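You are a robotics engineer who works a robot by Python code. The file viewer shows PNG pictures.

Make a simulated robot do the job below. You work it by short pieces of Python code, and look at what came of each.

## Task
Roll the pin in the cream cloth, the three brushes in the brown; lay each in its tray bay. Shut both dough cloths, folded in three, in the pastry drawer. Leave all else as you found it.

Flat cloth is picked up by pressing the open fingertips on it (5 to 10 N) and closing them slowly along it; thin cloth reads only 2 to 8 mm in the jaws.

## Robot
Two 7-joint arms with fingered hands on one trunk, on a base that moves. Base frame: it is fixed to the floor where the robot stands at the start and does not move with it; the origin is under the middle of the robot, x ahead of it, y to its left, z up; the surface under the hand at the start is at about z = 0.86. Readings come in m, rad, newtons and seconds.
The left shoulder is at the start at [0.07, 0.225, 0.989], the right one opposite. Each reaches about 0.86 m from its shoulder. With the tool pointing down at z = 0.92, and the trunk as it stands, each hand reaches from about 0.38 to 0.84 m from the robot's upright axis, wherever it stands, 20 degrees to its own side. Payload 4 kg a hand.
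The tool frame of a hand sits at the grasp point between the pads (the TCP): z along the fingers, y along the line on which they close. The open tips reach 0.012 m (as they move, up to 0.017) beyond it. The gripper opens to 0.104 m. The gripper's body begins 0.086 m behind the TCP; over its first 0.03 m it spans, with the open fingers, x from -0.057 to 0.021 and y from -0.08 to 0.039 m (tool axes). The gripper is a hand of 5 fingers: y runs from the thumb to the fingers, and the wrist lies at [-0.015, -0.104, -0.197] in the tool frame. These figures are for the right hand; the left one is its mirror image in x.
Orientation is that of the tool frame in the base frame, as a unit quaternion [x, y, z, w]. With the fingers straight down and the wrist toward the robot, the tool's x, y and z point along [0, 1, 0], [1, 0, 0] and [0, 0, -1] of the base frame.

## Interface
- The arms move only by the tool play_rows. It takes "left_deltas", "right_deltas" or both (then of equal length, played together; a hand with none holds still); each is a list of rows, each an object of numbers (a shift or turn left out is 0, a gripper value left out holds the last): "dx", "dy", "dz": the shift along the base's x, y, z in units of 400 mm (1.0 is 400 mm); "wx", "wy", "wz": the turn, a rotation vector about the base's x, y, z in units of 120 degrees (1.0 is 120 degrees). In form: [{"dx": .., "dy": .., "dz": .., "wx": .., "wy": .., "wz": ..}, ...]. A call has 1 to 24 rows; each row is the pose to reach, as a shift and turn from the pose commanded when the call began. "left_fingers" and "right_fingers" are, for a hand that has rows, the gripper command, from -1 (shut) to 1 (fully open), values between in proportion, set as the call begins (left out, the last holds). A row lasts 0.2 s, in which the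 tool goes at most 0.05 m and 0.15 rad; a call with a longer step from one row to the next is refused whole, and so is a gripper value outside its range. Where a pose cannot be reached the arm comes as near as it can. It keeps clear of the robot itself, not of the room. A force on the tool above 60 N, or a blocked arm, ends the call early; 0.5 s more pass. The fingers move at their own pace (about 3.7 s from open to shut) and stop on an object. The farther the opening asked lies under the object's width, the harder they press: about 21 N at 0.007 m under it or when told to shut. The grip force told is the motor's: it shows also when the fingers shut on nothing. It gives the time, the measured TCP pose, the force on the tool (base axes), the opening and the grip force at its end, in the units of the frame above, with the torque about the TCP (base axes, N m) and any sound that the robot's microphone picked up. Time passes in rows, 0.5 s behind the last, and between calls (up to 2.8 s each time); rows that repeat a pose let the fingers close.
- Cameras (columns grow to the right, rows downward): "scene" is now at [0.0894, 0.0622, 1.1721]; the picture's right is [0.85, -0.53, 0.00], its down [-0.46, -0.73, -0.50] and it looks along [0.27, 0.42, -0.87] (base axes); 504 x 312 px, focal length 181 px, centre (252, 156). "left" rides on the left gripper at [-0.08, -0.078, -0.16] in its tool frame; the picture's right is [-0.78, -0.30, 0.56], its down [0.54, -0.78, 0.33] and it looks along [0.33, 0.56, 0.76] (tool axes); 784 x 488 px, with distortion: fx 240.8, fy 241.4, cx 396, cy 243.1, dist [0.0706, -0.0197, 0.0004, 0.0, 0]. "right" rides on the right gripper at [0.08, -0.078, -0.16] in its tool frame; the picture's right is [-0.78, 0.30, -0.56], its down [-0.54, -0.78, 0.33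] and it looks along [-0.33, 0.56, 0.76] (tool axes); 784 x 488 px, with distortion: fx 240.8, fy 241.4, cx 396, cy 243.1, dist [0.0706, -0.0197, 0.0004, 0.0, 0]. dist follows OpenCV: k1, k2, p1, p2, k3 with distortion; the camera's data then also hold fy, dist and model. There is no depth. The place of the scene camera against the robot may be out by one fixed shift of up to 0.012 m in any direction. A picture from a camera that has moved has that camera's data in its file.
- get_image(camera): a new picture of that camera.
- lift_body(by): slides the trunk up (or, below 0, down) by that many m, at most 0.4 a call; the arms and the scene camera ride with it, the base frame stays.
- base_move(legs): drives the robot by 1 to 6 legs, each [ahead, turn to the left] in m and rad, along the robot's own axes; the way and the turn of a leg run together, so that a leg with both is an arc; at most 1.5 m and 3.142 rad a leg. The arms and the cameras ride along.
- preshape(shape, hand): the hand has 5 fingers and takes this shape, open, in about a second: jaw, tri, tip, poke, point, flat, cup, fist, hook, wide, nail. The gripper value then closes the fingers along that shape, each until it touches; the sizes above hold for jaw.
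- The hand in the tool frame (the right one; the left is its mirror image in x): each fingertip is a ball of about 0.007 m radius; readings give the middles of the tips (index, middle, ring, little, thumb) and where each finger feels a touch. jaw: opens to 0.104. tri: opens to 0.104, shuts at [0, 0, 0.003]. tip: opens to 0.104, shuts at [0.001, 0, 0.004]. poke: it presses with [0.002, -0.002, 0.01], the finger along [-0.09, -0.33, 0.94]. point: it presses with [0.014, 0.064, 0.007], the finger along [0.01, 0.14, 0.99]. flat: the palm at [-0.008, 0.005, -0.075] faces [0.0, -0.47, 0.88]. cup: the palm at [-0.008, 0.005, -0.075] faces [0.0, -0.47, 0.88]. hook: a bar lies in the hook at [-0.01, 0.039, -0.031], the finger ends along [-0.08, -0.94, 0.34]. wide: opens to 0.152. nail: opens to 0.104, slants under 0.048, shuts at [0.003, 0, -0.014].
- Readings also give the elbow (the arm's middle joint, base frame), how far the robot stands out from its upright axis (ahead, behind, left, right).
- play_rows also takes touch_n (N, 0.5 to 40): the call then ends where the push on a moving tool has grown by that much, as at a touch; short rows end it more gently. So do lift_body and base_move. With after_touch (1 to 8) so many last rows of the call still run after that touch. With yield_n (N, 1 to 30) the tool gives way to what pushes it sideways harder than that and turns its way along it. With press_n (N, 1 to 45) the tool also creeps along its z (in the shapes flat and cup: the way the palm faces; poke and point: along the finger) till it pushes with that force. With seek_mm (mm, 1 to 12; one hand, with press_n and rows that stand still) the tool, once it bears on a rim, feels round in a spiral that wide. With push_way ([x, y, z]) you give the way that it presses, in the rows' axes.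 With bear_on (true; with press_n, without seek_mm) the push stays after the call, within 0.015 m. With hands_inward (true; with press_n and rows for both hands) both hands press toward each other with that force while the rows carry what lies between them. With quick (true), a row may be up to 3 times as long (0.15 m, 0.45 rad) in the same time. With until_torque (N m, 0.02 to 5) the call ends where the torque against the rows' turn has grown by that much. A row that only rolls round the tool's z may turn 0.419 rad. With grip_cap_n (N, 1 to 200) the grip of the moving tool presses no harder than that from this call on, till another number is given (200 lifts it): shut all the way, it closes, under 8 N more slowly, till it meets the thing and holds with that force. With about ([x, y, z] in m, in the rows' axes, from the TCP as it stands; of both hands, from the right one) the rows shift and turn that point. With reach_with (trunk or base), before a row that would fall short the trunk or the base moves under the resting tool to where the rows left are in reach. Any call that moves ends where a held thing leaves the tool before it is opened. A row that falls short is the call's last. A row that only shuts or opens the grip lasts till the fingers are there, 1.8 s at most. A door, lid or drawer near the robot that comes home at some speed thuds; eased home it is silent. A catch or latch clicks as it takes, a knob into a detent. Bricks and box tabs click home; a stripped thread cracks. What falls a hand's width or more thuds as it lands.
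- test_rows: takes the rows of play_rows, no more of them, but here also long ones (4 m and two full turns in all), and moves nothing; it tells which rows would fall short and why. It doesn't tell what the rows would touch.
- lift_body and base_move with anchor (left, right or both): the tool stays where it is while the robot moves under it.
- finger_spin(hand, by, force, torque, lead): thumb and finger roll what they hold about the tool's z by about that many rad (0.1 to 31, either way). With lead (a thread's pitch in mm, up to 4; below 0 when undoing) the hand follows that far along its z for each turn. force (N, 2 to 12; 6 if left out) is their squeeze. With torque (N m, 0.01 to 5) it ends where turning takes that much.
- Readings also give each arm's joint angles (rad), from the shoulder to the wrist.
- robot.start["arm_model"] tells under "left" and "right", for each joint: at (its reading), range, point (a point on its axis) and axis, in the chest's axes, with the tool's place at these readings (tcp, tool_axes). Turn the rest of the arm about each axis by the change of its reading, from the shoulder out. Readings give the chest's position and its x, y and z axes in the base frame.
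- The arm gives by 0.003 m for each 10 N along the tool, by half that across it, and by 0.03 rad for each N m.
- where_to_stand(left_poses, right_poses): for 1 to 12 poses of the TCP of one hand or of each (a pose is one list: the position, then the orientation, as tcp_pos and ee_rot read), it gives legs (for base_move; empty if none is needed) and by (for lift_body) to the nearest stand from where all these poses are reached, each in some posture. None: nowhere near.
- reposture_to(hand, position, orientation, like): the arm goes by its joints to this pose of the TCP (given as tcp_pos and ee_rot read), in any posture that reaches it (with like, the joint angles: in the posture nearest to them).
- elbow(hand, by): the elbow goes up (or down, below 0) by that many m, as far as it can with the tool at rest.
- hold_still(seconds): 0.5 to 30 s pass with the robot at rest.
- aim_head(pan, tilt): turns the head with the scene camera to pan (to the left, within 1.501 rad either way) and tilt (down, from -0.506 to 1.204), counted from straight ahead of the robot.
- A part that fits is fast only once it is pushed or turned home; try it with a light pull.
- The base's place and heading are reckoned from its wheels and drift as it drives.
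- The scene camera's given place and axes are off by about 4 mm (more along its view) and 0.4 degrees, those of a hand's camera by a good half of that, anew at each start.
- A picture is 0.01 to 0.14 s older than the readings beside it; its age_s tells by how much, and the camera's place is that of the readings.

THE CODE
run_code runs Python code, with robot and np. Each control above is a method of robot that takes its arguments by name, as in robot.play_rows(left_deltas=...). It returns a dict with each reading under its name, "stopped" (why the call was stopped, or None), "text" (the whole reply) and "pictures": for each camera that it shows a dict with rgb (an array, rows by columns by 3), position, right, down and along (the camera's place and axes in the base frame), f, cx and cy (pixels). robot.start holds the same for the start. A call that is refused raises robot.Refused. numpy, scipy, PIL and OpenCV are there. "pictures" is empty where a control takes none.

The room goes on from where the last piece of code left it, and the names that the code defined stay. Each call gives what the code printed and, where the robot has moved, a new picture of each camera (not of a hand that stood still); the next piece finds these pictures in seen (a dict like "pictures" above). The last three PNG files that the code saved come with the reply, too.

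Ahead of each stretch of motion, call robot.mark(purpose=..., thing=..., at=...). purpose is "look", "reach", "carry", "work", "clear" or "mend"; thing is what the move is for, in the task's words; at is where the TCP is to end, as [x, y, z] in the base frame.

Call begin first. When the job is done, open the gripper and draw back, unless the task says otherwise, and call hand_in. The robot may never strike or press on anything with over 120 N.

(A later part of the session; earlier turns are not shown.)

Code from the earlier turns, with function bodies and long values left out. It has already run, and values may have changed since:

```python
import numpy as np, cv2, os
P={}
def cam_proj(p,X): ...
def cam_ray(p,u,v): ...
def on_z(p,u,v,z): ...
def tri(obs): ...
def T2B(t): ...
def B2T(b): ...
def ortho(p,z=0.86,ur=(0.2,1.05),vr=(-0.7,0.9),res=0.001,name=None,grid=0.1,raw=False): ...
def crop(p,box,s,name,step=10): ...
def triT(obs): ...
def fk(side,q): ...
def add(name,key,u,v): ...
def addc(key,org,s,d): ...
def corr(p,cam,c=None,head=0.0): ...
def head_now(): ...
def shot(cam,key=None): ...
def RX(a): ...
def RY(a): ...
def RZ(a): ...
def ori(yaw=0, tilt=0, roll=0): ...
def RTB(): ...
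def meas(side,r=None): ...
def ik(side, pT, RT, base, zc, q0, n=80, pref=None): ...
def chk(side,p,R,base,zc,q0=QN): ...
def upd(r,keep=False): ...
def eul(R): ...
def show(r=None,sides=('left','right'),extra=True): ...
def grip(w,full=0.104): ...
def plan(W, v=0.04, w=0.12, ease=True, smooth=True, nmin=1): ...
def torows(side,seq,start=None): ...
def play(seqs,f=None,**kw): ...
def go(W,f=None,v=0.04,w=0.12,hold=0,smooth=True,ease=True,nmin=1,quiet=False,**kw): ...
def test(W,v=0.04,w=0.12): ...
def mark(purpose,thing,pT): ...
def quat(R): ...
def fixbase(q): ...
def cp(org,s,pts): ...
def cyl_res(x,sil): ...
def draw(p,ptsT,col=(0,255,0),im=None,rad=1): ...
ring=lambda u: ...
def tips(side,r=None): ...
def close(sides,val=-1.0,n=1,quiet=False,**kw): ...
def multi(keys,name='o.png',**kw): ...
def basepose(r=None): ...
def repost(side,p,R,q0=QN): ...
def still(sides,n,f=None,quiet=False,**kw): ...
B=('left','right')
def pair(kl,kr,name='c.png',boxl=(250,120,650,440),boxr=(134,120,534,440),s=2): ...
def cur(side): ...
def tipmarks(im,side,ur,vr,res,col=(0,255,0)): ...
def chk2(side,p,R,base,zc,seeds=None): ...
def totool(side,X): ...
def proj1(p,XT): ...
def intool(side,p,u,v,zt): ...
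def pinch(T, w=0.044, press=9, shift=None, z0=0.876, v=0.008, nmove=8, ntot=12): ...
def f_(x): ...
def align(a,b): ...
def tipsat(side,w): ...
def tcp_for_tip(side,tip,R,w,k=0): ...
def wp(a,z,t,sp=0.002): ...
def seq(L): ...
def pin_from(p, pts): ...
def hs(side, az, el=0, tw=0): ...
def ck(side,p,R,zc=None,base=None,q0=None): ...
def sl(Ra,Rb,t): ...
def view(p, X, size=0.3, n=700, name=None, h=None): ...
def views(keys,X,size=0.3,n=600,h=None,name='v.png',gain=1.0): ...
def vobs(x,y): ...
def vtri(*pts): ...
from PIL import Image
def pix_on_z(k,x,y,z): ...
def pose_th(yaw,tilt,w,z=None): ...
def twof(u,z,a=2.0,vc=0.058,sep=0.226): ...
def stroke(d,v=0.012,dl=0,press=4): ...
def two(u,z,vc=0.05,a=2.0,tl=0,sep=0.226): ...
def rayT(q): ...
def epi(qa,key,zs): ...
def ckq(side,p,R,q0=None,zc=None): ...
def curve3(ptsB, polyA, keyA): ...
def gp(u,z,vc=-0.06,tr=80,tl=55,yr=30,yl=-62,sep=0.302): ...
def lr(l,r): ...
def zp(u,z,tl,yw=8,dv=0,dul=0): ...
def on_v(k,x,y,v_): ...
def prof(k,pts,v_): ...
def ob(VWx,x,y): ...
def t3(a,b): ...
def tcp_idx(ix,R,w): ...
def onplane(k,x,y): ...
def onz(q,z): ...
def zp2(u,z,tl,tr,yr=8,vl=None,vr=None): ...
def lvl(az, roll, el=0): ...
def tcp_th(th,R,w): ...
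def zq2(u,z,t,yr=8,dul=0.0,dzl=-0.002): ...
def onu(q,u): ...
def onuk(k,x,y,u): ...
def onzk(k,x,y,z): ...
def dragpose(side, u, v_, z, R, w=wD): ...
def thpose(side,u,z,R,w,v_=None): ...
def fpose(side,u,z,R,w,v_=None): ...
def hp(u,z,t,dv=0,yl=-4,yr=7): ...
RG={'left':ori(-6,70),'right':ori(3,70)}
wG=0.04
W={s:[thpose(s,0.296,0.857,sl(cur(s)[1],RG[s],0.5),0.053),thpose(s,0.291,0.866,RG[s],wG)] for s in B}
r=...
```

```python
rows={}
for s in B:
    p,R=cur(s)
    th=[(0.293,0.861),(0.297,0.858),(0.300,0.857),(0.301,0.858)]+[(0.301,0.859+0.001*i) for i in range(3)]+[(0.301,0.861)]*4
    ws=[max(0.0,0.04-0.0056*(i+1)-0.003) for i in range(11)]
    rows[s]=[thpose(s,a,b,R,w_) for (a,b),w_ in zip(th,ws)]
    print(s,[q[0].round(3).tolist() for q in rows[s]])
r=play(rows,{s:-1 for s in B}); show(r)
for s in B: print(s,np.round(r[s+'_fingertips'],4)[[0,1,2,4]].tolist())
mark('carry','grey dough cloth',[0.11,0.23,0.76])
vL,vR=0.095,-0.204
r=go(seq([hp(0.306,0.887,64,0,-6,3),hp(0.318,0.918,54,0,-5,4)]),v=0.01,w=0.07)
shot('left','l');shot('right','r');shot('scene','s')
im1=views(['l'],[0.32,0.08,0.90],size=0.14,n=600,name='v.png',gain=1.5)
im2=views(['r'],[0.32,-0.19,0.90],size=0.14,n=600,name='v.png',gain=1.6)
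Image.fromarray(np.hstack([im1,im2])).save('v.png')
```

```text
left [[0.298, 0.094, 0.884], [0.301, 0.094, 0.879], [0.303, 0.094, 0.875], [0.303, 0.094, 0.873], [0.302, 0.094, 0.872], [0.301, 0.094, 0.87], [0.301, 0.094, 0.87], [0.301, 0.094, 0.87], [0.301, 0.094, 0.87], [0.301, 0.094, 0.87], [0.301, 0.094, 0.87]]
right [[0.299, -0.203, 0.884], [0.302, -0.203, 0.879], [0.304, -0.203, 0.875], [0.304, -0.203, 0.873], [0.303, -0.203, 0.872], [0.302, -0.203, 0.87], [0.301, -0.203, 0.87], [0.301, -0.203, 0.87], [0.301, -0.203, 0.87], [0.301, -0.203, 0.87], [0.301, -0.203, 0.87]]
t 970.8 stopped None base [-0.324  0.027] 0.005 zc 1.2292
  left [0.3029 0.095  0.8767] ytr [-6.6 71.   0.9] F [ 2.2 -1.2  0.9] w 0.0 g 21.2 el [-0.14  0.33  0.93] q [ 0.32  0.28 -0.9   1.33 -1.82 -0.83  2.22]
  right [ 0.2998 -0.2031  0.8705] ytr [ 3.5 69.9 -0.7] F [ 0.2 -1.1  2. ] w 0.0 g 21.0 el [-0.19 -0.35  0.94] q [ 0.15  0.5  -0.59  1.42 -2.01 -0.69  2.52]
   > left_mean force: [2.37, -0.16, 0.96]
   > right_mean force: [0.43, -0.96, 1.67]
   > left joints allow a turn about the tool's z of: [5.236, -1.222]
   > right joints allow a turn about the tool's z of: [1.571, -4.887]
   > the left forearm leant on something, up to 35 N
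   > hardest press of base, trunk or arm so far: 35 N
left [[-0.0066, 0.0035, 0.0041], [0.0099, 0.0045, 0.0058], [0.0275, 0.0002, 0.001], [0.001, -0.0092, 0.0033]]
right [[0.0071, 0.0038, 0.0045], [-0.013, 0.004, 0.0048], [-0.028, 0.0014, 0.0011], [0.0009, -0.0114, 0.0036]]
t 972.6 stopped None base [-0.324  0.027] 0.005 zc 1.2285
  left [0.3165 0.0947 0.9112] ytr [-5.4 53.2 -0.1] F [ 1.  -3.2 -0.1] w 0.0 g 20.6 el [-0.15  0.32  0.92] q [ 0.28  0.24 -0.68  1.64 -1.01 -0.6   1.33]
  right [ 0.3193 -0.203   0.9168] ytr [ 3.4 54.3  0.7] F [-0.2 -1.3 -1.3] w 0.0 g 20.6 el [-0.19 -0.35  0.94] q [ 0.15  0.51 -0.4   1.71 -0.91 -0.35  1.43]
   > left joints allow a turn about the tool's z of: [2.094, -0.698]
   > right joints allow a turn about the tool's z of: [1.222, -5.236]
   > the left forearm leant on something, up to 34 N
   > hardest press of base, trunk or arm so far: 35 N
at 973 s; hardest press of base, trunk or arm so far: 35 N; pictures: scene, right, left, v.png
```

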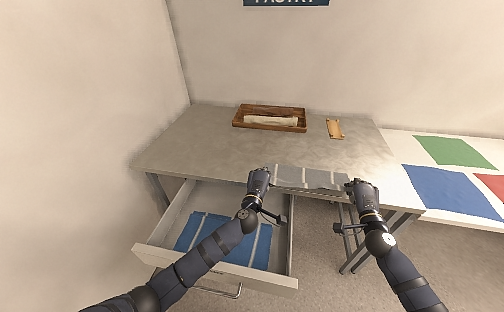

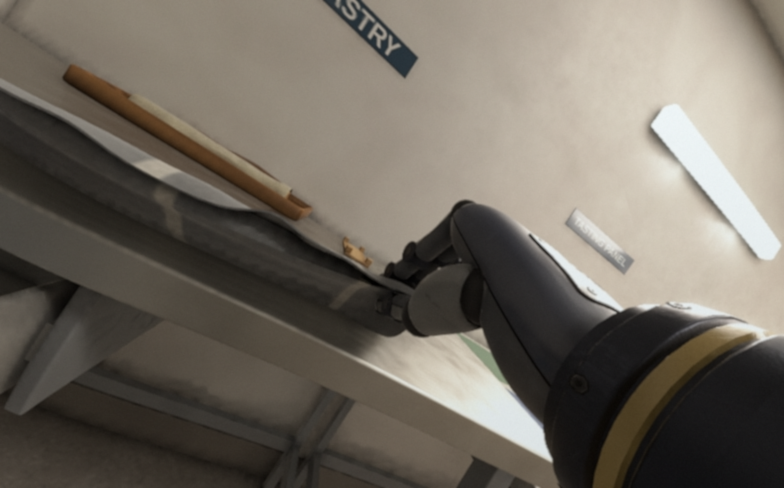

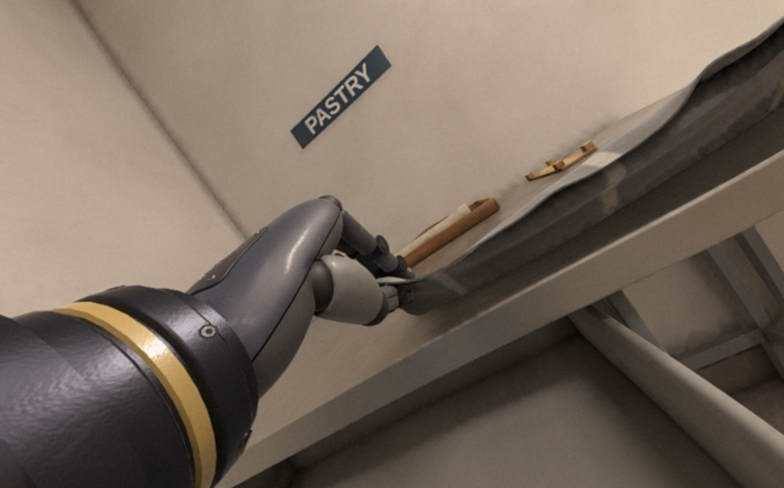

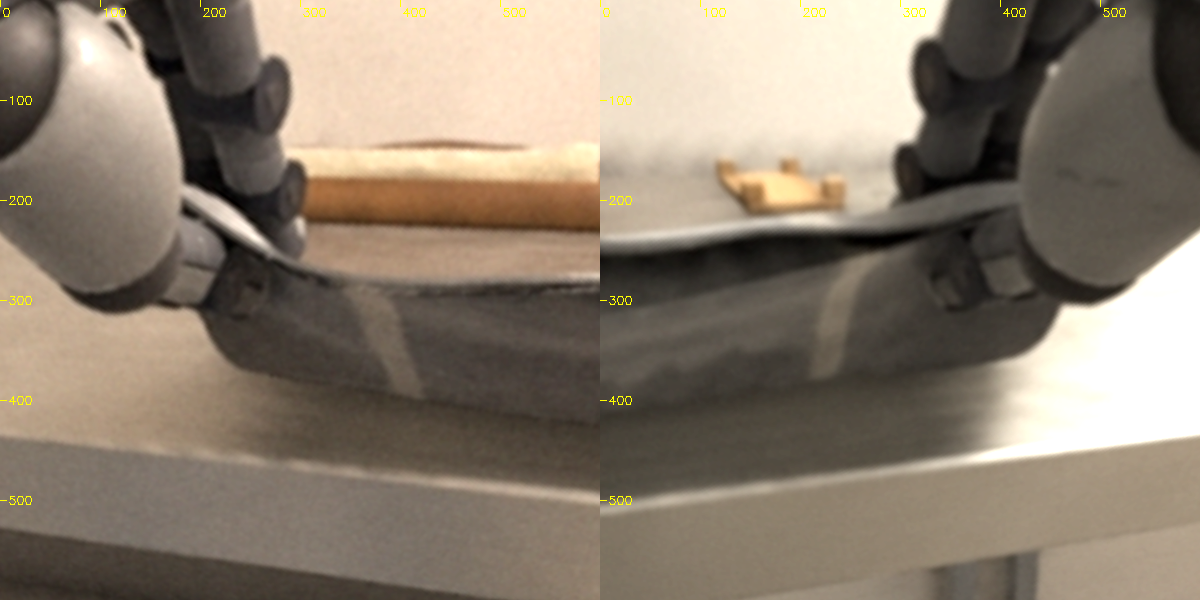

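```python
vL,vR=0.0965,-0.2055
dv=0.284
L=[hp(0.316,0.98,42,0,-5,5),hp(0.29,1.025,32,0.02),hp(0.272,1.02,27,dv*0.55),hp(0.272,0.99,25,dv*0.92),hp(0.275,0.93,25,dv)]
L2=[hp(0.262,0.895,25,dv),hp(0.222,0.873,25,dv),hp(0.172,0.828,21,dv),hp(0.125,0.79,14,dv),hp(0.102,0.772,9,dv),hp(0.094,0.76,7,dv)]
r=test(seq(L+L2),v=0.02)
if 'every row is in reach' in r['text']:
    r=go(seq(L),v=0.022,hold=2)
    shot('left','l');shot('right','r');shot('scene','s')
    crop(P['s'],(130,130,330,300),5,'a.png',step=20)
```

```text
TEST 36 every row is in reach
left fingertips at the last pose, as now bent (base frame): [[-0.029, 0.384, 0.755], [-0.033, 0.401, 0.755], [-0.042, 0.416, 0.759], [-0.046, 0.43, 0.772], [-0.043, 0.389, 0.756]]
right fingertips at the last pose, as now bent (base frame): [[0.064, 0.112, 0.756], [0.073, 0.096, 0.756], [0.077, 0.08, 0.759], [0.083, 0.067, 0.772], [0.054, 0.1, 0.755]]
t 977.9 stopped None base [-0.324  0.027] 0.005 zc 1.2292
  left [0.2745 0.3803 0.9293] ytr [-3.8 25.1 -0.1] F [ 0.8 -3.5  0.7] w 0.0 g 20.9 el [-0.19  0.51  1.03] q [ 0.2   0.91 -0.28  1.86  0.49 -0.71  0.51]
  right [0.2745 0.0785 0.9299] ytr [ 7.3 24.8 -0.2] F [-0.6  1.9  1.4] w 0.0 g 21.1 el [-0.02 -0.24  1.  ] q [ 0.77  0.18 -1.14  1.7  -0.16 -1.3   1.1 ]
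   > left_mean force: [2.16, -2.51, 0.5]
   > right_mean force: [-1.25, 1.63, 1.27]
   > left joints allow a turn about the tool's z of: [0.349, -4.189]
   > right joints allow a turn about the tool's z of: [1.047, -4.014]
   > hardest press of base, trunk or arm so far: 35 N
at 978 s; hardest press of base, trunk or arm so far: 35 N; pictures: scene, right, left, a.png
```

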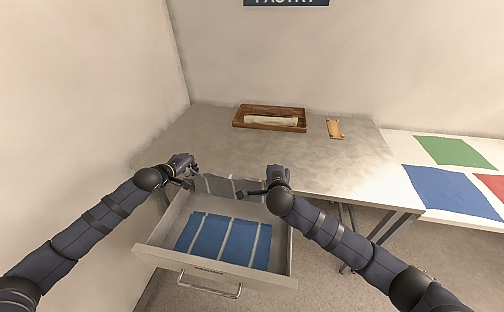

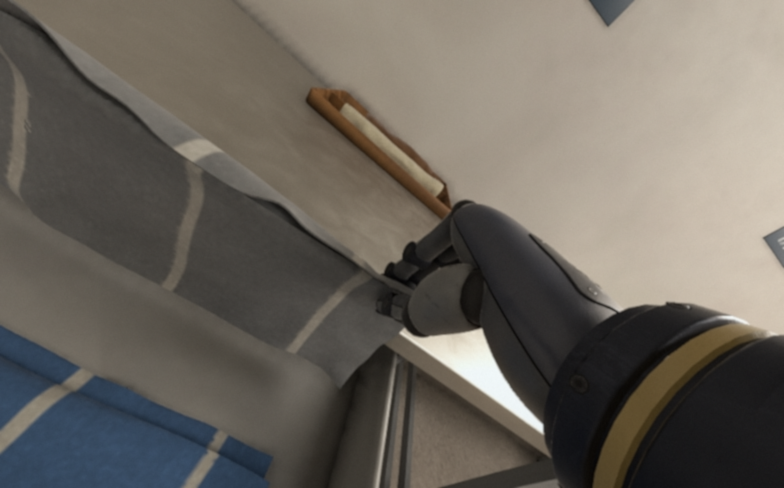

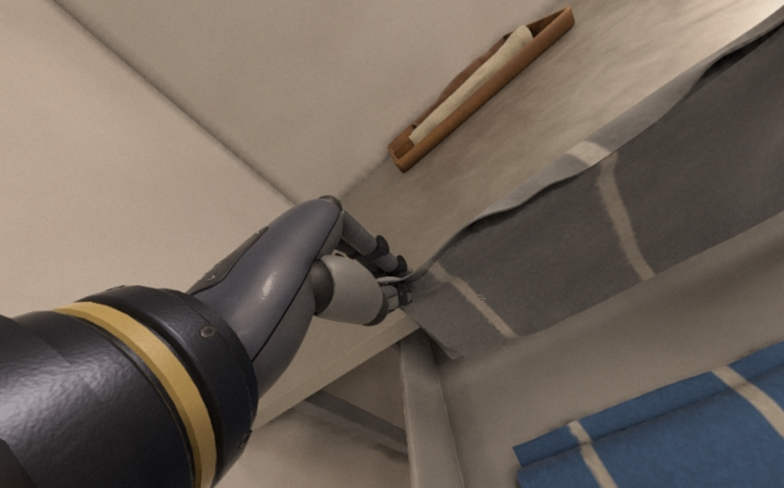

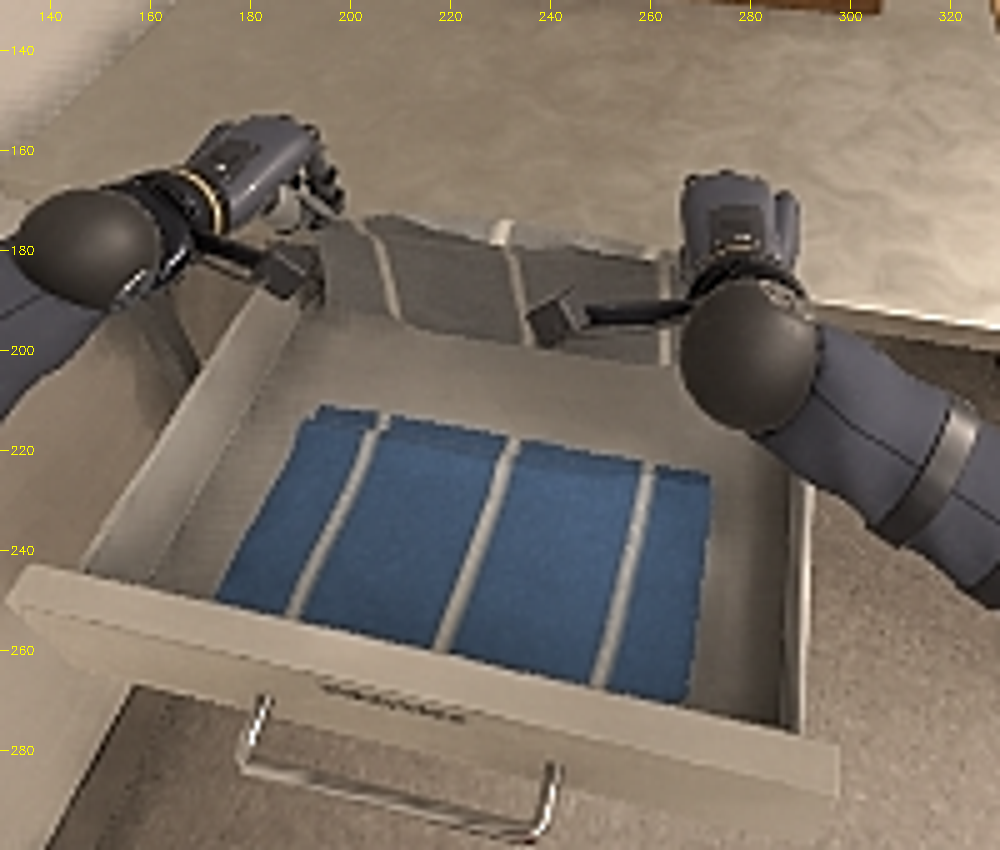

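```python
shot('scene','s'); shot('left','l'); shot('right','r')
from PIL import Image
Image.fromarray(P['s']['rgb']).resize((1008,624)).save('s.png')
Image.fromarray(P['l']['rgb']).save('l.png')
Image.fromarray(P['r']['rgb']).save('r.png')
```

```text
at 978 s; hardest press of base, trunk or arm so far: 35 N; pictures: s.png, l.png, r.png
```

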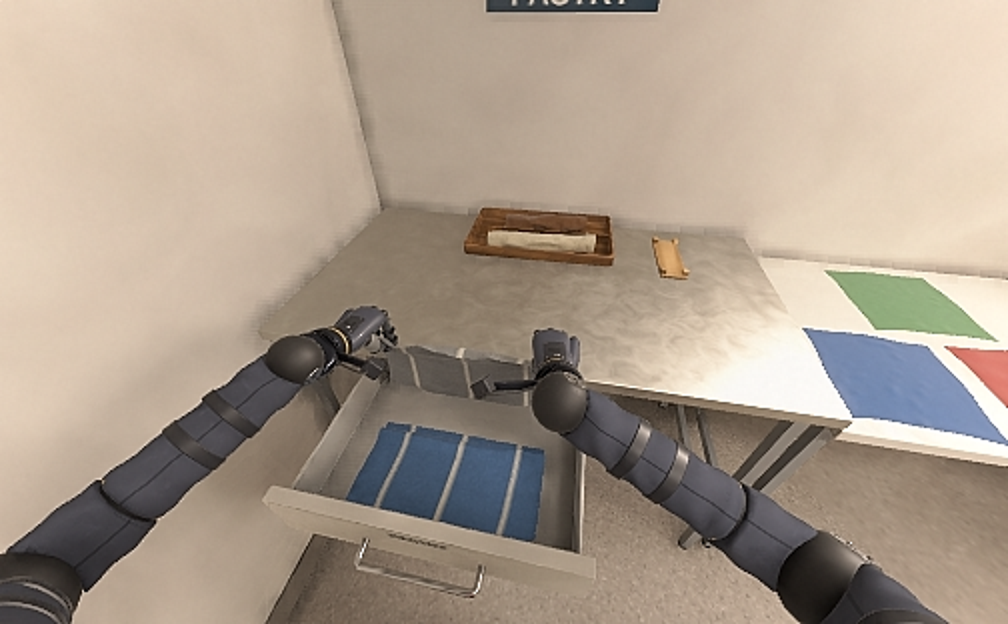

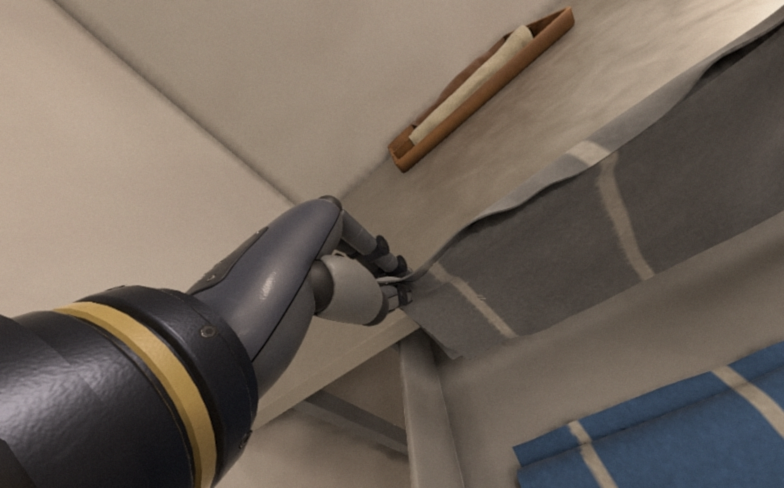

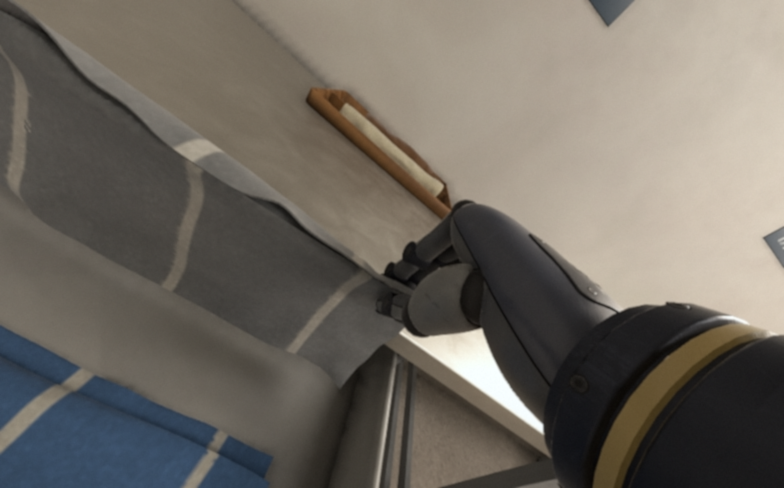

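```python
print(triT([(P['l'],647,278),(P['r'],168,290)]))
print('stripe1', triT([(P['l'],512,337),(P['r'],14,195)]))
print('stripe2 top', triT([(P['l'],607,163),(P['r'],194,166)]))
print('left corner', triT([(P['l'],463,357),(P['s'],195,191)]))
print('right corner', triT([(P['r'],340,387),(P['s'],268,203)]))
crop(P['l'],(380,100,784,488),2.5,'a.png',step=20)
crop(P['r'],(0,100,420,488),2.5,'b.png',step=20)
crop(P['s'],(150,150,310,290),6,'c.png',step=10)
show()
```

```text
(array([0.2737, 0.2211, 0.7922]), array([2.5, 2.4]))
stripe1 (array([0.274 , 0.3401, 0.8007]), array([1.9, 2.7]))
stripe2 top (array([0.2644, 0.228 , 0.9281]), array([0.1, 0.1]))
left corner (array([0.238 , 0.3745, 0.86  ]), array([6.8, 1.2]))
right corner (array([0.215 , 0.0783, 0.8874]), array([3.4, 0.5]))
t 977.9 stopped None base [-0.324  0.027] 0.005 zc 1.2292
  left [0.2745 0.3803 0.9293] ytr [-3.8 25.1 -0.1] F [ 0.8 -3.5  0.7] w 0.0 g 20.9 el [-0.19  0.51  1.03] q [ 0.2   0.91 -0.28  1.86  0.49 -0.71  0.51]
  right [0.2745 0.0785 0.9299] ytr [ 7.3 24.8 -0.2] F [-0.6  1.9  1.4] w 0.0 g 21.1 el [-0.02 -0.24  1.  ] q [ 0.77  0.18 -1.14  1.7  -0.16 -1.3   1.1 ]
   > left_mean force: [2.16, -2.51, 0.5]
   > right_mean force: [-1.25, 1.63, 1.27]
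   > left joints allow a turn about the tool's z of: [0.349, -4.189]
   > right joints allow a turn about the tool's z of: [1.047, -4.014]
   > hardest press of base, trunk or arm so far: 35 N
at 978 s; hardest press of base, trunk or arm so far: 35 N; pictures: a.png, b.png, c.png
```

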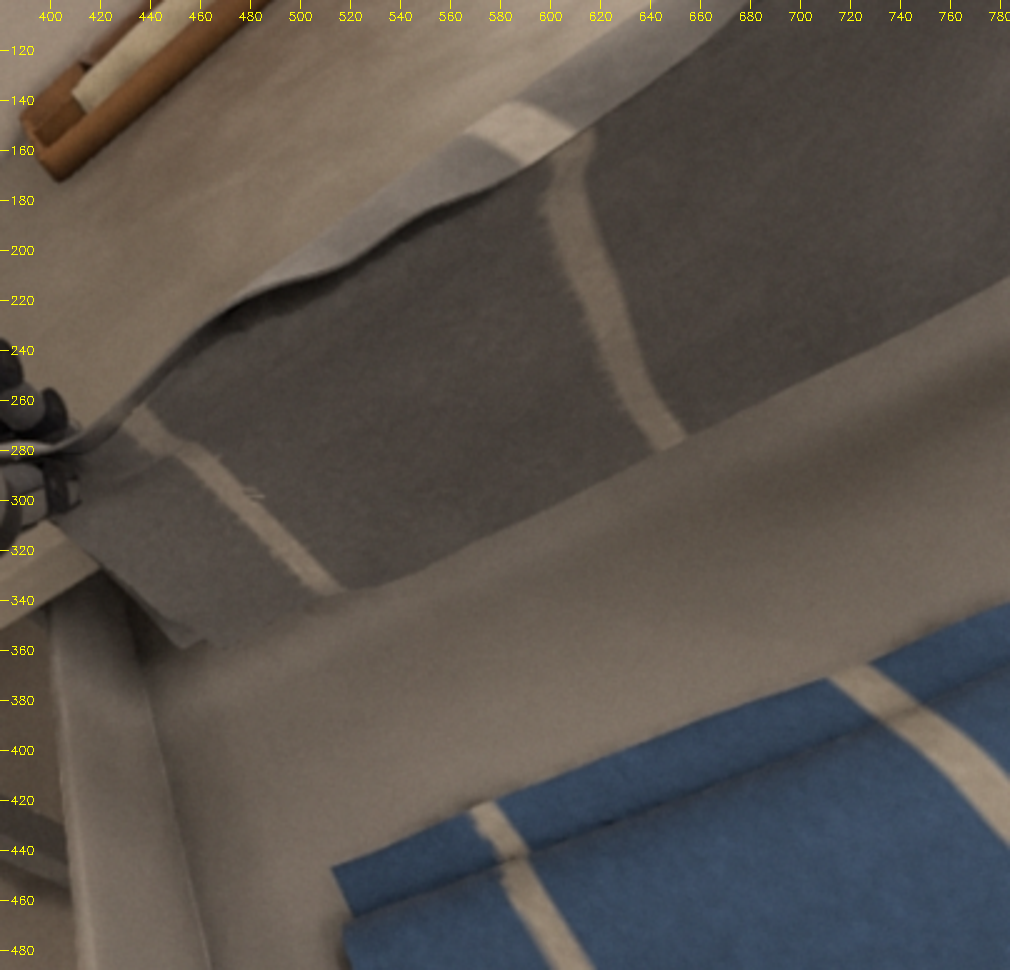

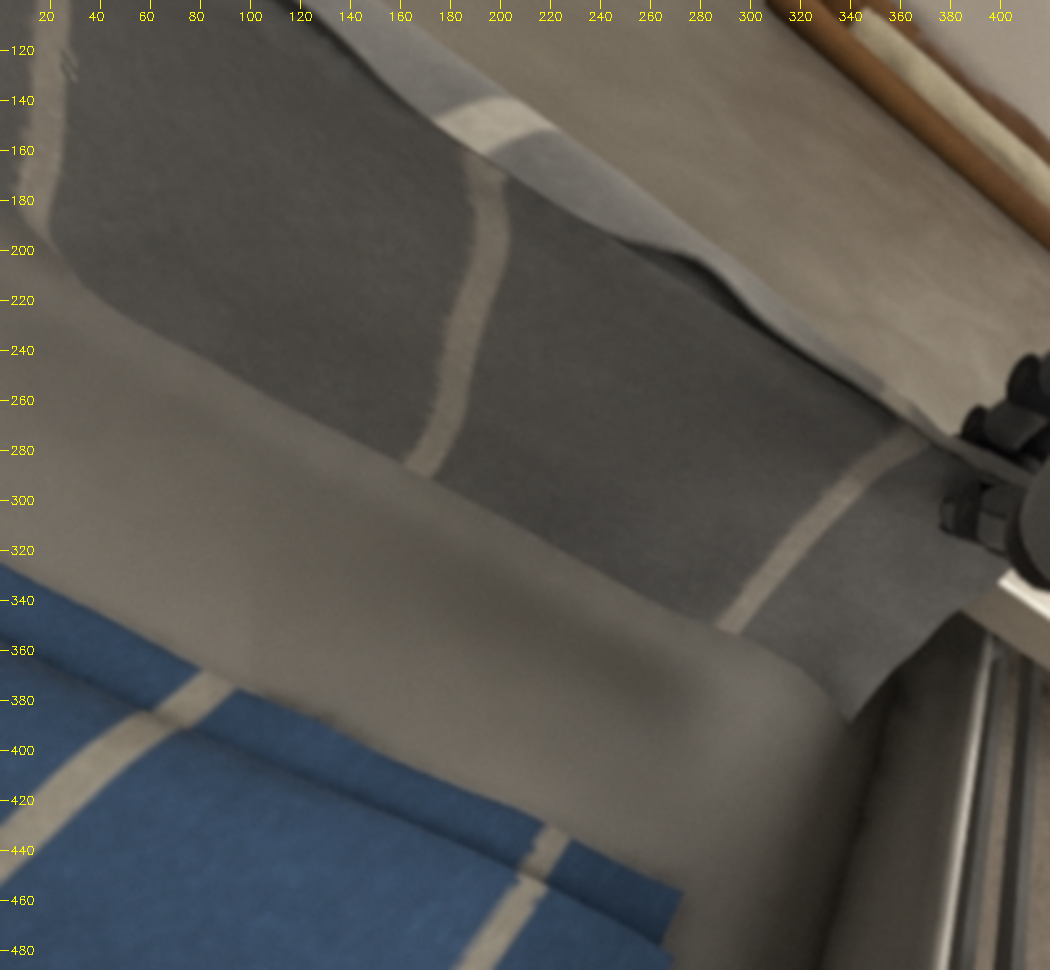

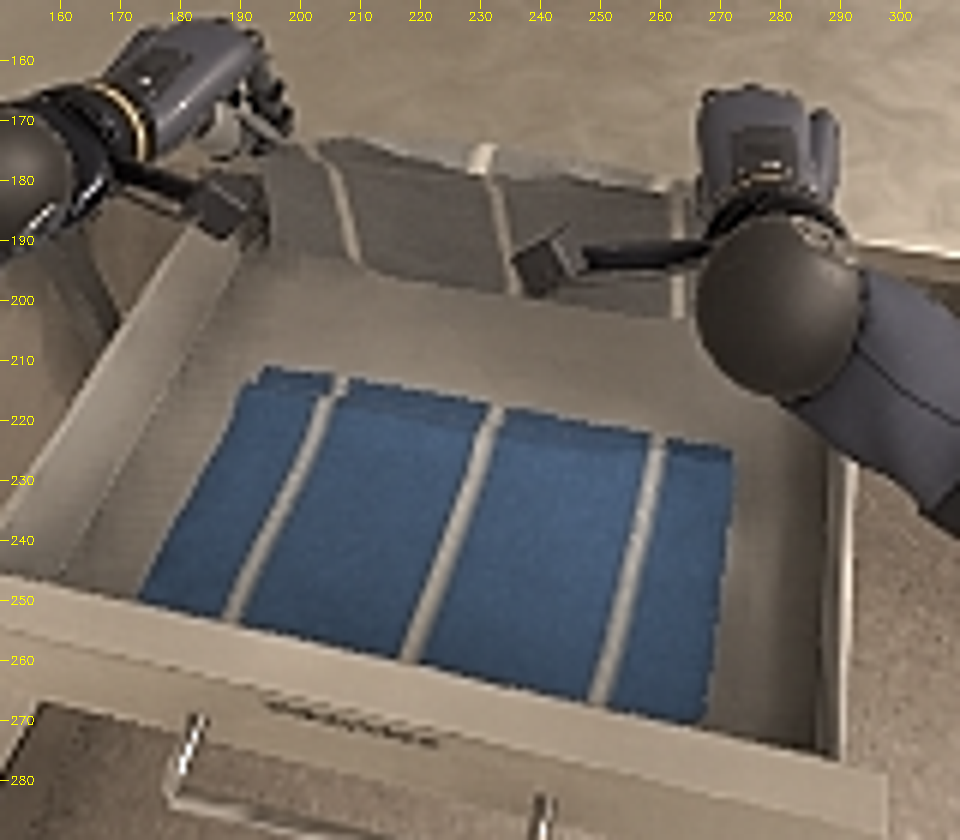

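```python
L2=[hp(0.250,0.893,25,dv),hp(0.222,0.866,25,dv),hp(0.172,0.823,21,dv),hp(0.125,0.79,14,dv),hp(0.102,0.773,9,dv),hp(0.092,0.764,7,dv)]
W={s:[w[s] for w in L2] for s in B}
r=test(W)
if 'every row is in reach' in r['text']:
    mark('carry','grey dough cloth',[0.092,0.38,0.764])
    W1={s:[w[s] for w in L2[:4]] for s in B}
    go(W1,v=0.015)
    shot('scene','s'); shot('left','l'); shot('right','r')
```

```text
TEST 8 every row is in reach
left fingertips at the last pose, as now bent (base frame): [[-0.03, 0.384, 0.76], [-0.035, 0.401, 0.76], [-0.043, 0.416, 0.763], [-0.048, 0.43, 0.777], [-0.044, 0.389, 0.76]]
right fingertips at the last pose, as now bent (base frame): [[0.062, 0.112, 0.761], [0.071, 0.095, 0.76], [0.075, 0.079, 0.763], [0.081, 0.067, 0.776], [0.053, 0.1, 0.759]]
t 981.6 stopped None base [-0.324  0.027] 0.005 zc 1.2286
  left [0.1253 0.3806 0.7906] ytr [-4.2 13.7  0.1] F [ 2.3 -1.9 -0.1] w 0.0 g 20.7 el [-0.3   0.51  1.03] q [-0.35  0.91 -0.14  1.97  0.3  -0.58  0.62]
  right [0.1251 0.0786 0.7902] ytr [ 7.  14.1  0.2] F [-0.3  1.6  0. ] w 0.0 g 20.7 el [-0.1  -0.25  0.94] q [ 0.44  0.23 -1.29  1.8  -0.34 -1.36  1.25]
   > left joints allow a turn about the tool's z of: [0.524, -1.92]
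   > right joints allow a turn about the tool's z of: [0.873, -1.571]
   > hardest press of base, trunk or arm so far: 35 N
at 982 s; hardest press of base, trunk or arm so far: 35 N; pictures: scene, right, left
```

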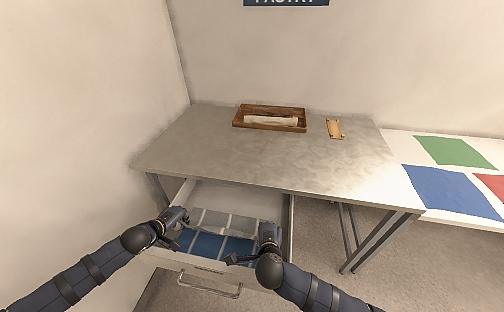

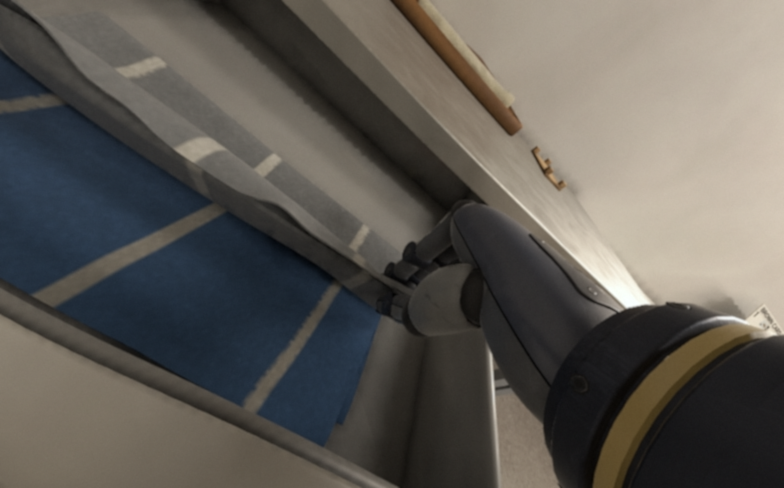

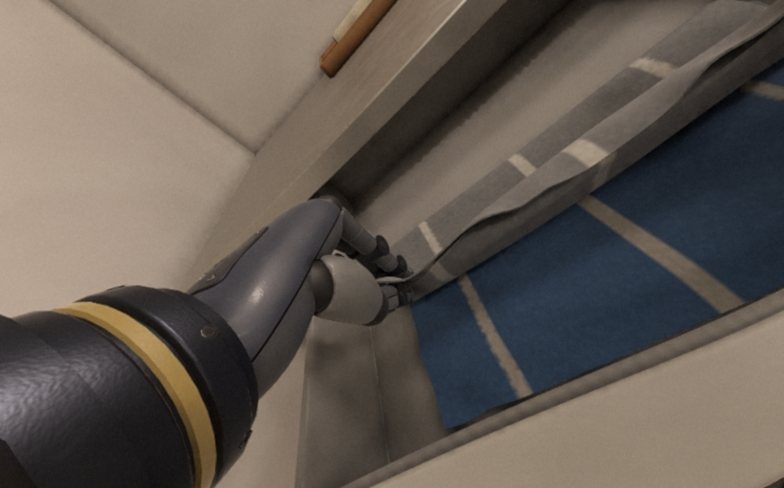

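```python
print('s2 far', triT([(P['l'],515,155),(P['r'],277,156)]))
print('s1 far', triT([(P['l'],423,222),(P['r'],159,59)]))
print('s3 far', triT([(P['l'],637,61),(P['r'],366,227)]))
crop(P['s'],(150,170,310,300),6,'c.png',step=10)
```

```text
s2 far (array([0.2219, 0.2324, 0.745 ]), array([0.1, 0.1]))
s1 far (array([0.2206, 0.3476, 0.7501]), array([0.4, 0.5]))
s3 far (array([0.2258, 0.1152, 0.7413]), array([0.6, 0.4]))
at 982 s; hardest press of base, trunk or arm so far: 35 N; pictures: c.png
```

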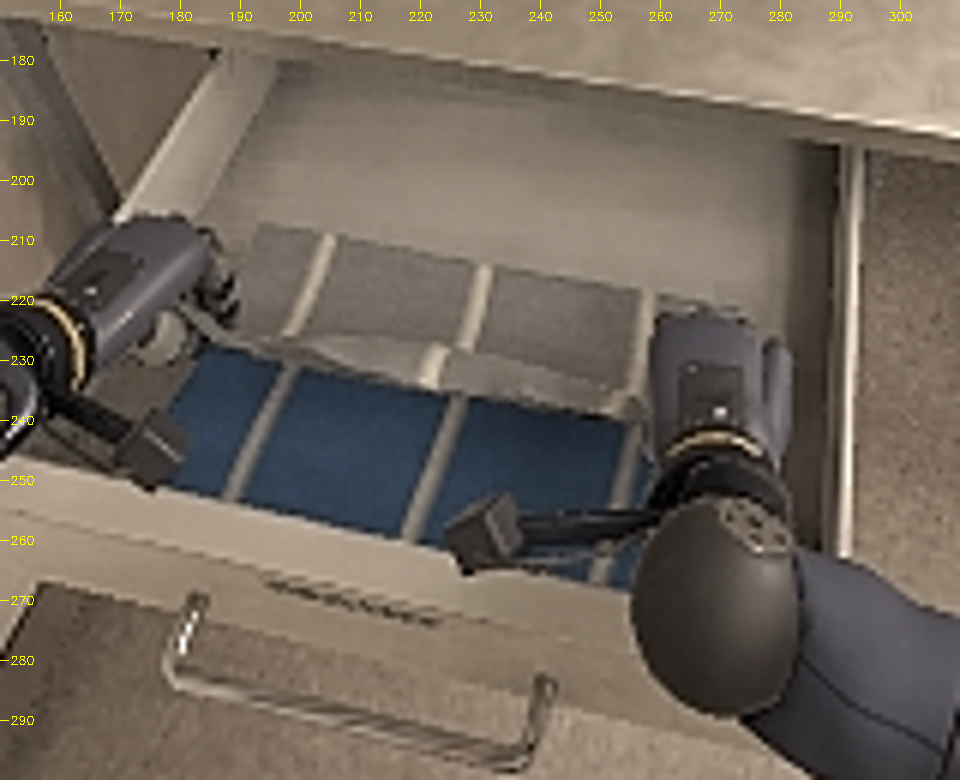

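```python
L3=[hp(0.102,0.777,9,dv),hp(0.088,0.768,6,dv)]
W={s:[w[s] for w in L3] for s in B}
r=test(W)
if 'every row is in reach' in r['text']:
    go(W,v=0.012,touch_n=9)
    shot('scene','s'); shot('left','l'); shot('right','r')
    crop(P['s'],(150,170,310,300),6,'c.png',step=10)
```

```text
TEST 2 every row is in reach
left fingertips at the last pose, as now bent (base frame): [[-0.034, 0.383, 0.763], [-0.039, 0.399, 0.763], [-0.047, 0.414, 0.767], [-0.052, 0.429, 0.78], [-0.048, 0.387, 0.764]]
right fingertips at the last pose, as now bent (base frame): [[0.058, 0.111, 0.764], [0.067, 0.094, 0.763], [0.071, 0.078, 0.767], [0.077, 0.065, 0.78], [0.049, 0.098, 0.763]]
t 984.0 stopped None base [-0.324  0.027] 0.005 zc 1.2285
  left [0.0886 0.3806 0.7678] ytr [-3.6  6.3  0.1] F [ 3.  -2.7  1.9] w 0.0 g 21.8 el [-0.31  0.52  1.04] q [-0.4   0.94 -0.16  1.99  0.34 -0.66  0.62]
  right [0.0882 0.0783 0.7681] ytr [ 6.8  5.8 -0.2] F [0.  1.4 0.3] w 0.0 g 21.5 el [-0.11 -0.25  0.93] q [ 0.41  0.22 -1.29  1.81 -0.24 -1.43  1.22]
   > left joints allow a turn about the tool's z of: [0.524, -2.443]
   > right joints allow a turn about the tool's z of: [0.873, -4.363]
   > hardest press of base, trunk or arm so far: 35 N
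at 984 s; hardest press of base, trunk or arm so far: 35 N; pictures: scene, right, left, c.png
```

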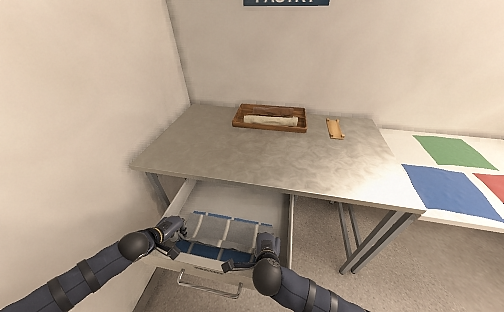

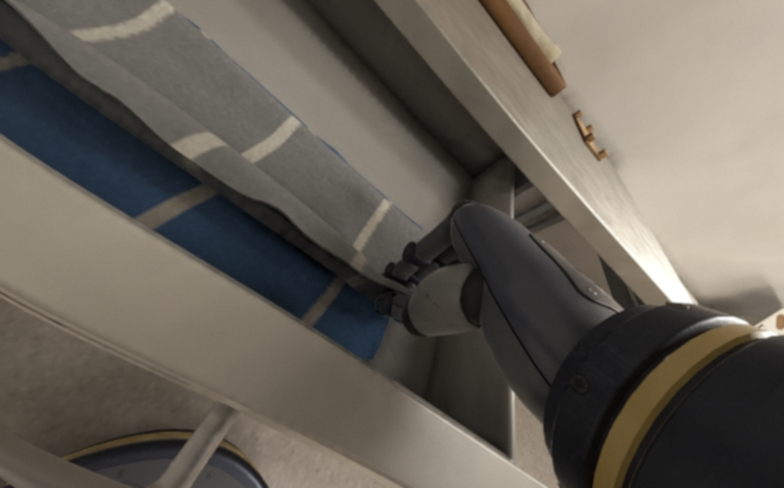

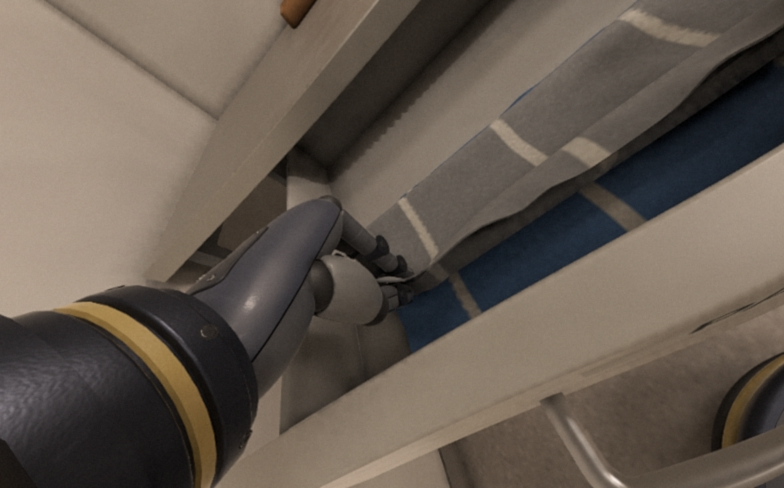

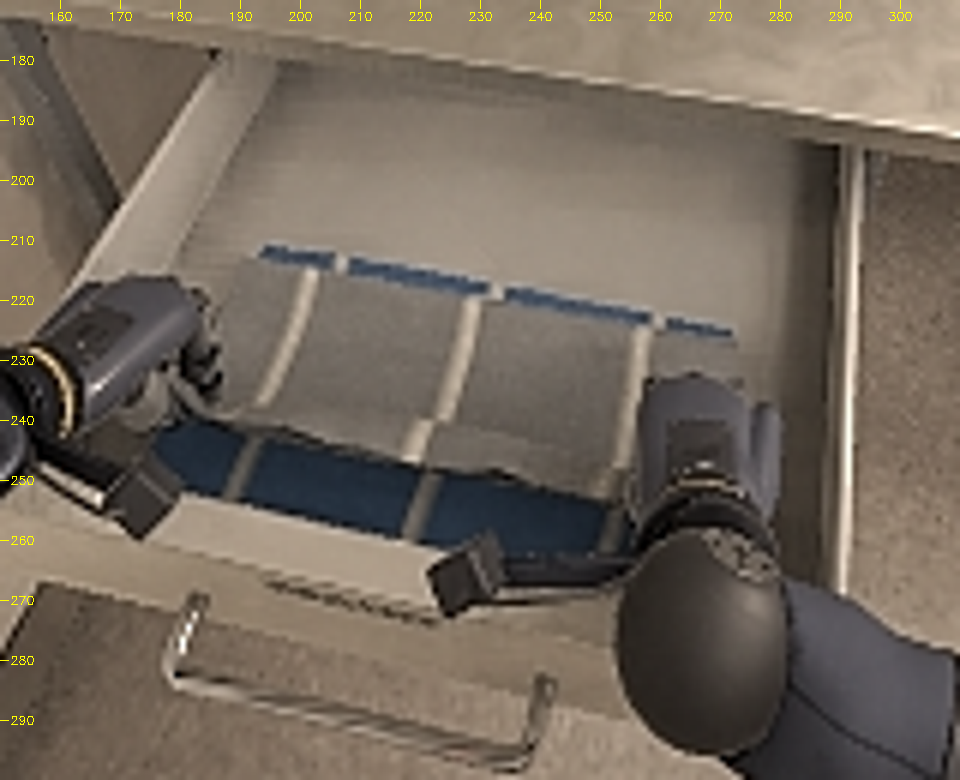

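```python
print('s2 far', triT([(P['l'],495,122),(P['r'],296,120)]))
print('s2 ridge back', triT([(P['l'],574,143),(P['r'],215,138)]))
print('s2 edge', triT([(P['l'],599,160),(P['r'],181,152)]))
crop(P['l'],(340,60,700,340),3,'a.png',step=20)
crop(P['r'],(100,60,460,340),3,'b.png',step=20)
```

```text
s2 far (array([0.1981, 0.2334, 0.7433]), array([1., 1.]))
s2 ridge back (array([0.0977, 0.2313, 0.7738]), array([1., 1.]))
s2 edge (array([0.0773, 0.2326, 0.7732]), array([2.6, 2.6]))
at 984 s; hardest press of base, trunk or arm so far: 35 N; pictures: a.png, b.png
```

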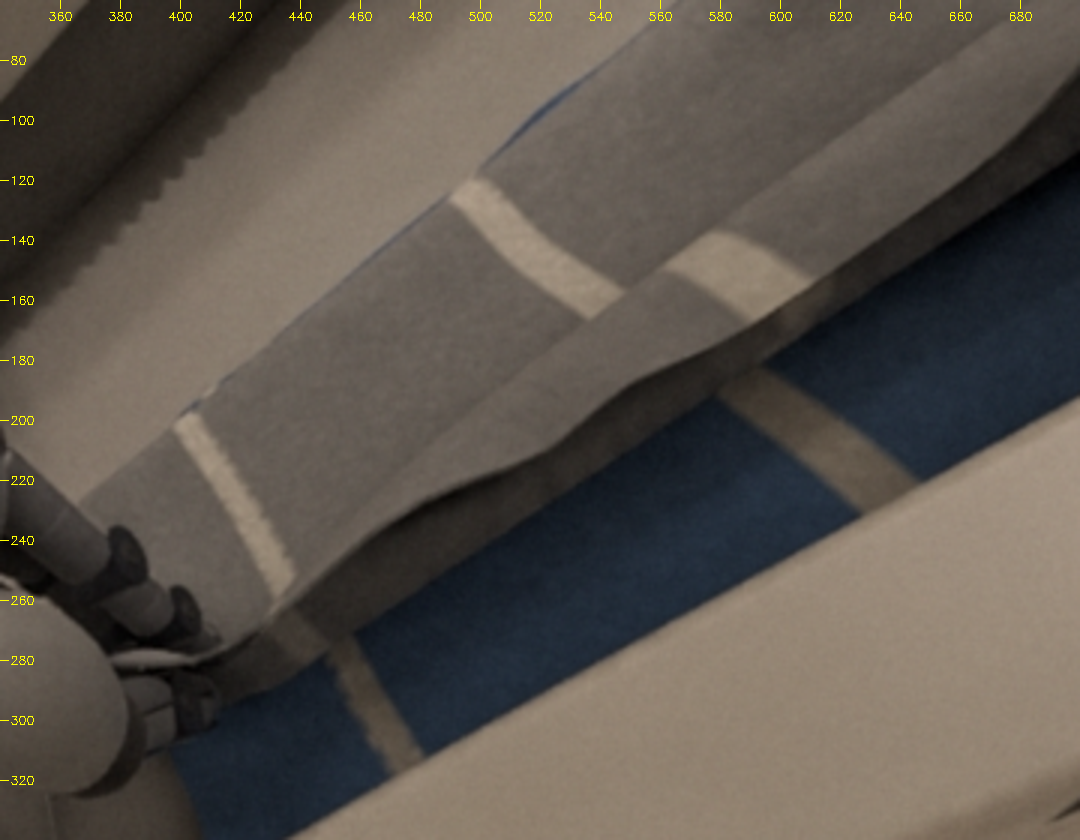

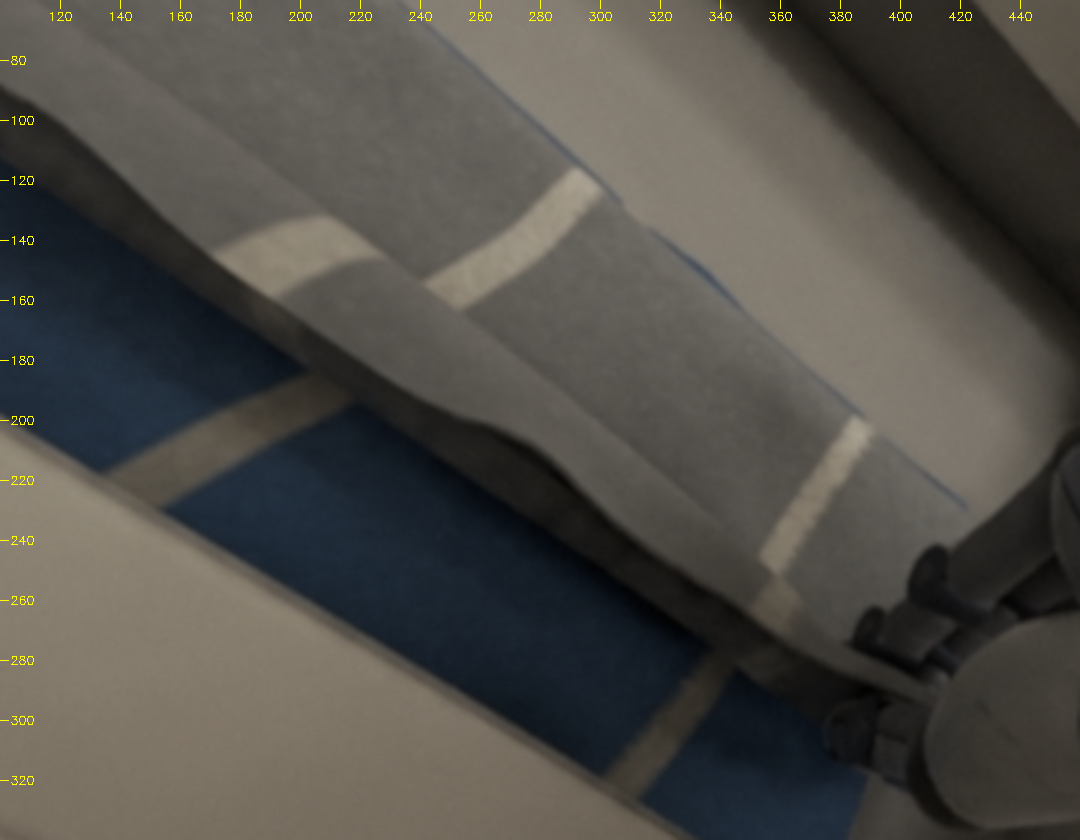

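```python
offs=[(-0.001,-0.002),(-0.002,-0.003),(-0.003,-0.003),(-0.004,-0.002),(-0.006,0.001),(-0.009,0.006),(-0.013,0.015),(-0.016,0.028),(-0.018,0.045),(-0.015,0.066),(-0.008,0.088),(0,0.106),(0.006,0.116)]
rows=[hp(0.088+a,0.768+b,6,dv) for a,b in offs]
seqs={s:[(np.array(w[s][0]),w[s][1]) for w in rows] for s in B}
r=robot.test_rows(**{s+'_deltas':torows(s,seqs[s]) for s in B}); print(r['text'][:200])
if 'every row is in reach' in r['text']:
    mark('clear','grey dough cloth',[0.094,0.38,0.884])
    r=play(seqs,{s:grip(0.028) for s in B}); show(r)
    shot('scene','s'); shot('left','l'); shot('right','r')
    crop(P['s'],(150,170,310,300),6,'c.png',step=10)
```

```text
every row is in reach
left fingertips at the last pose, as now bent (base frame): [[-0.029, 0.384, 0.879], [-0.033, 0.401, 0.879], [-0.042, 0.416, 0.883], [-0.046, 0.43, 0.896], [-0.043, 0.389, 0.88]]
t 987.0 stopped None base [-0.324  0.027] 0.005 zc 1.2289
  left [0.0931 0.3805 0.8844] ytr [-4.1  5.8 -0.2] F [ 1.4 -0.8 -0.4] w 0.0293 g 0.1 el [-0.29  0.56  1.12] q [-0.51  1.19  0.1   2.25  0.57 -0.84  0.72]
  right [0.0931 0.0787 0.8838] ytr [ 6.8  5.8 -0.2] F [-0.7  1.1  2. ] w 0.03 g 0.1 el [-0.08 -0.23  0.95] q [ 0.53  0.17 -1.19  2.05 -0.11 -1.74  1.08]
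   > left joints allow a turn about the tool's z of: [0.349, -1.92]
   > right joints allow a turn about the tool's z of: [0.524, -4.538]
   > hardest press of base, trunk or arm so far: 35 N
at 987 s; hardest press of base, trunk or arm so far: 35 N; pictures: scene, right, left, c.png
```

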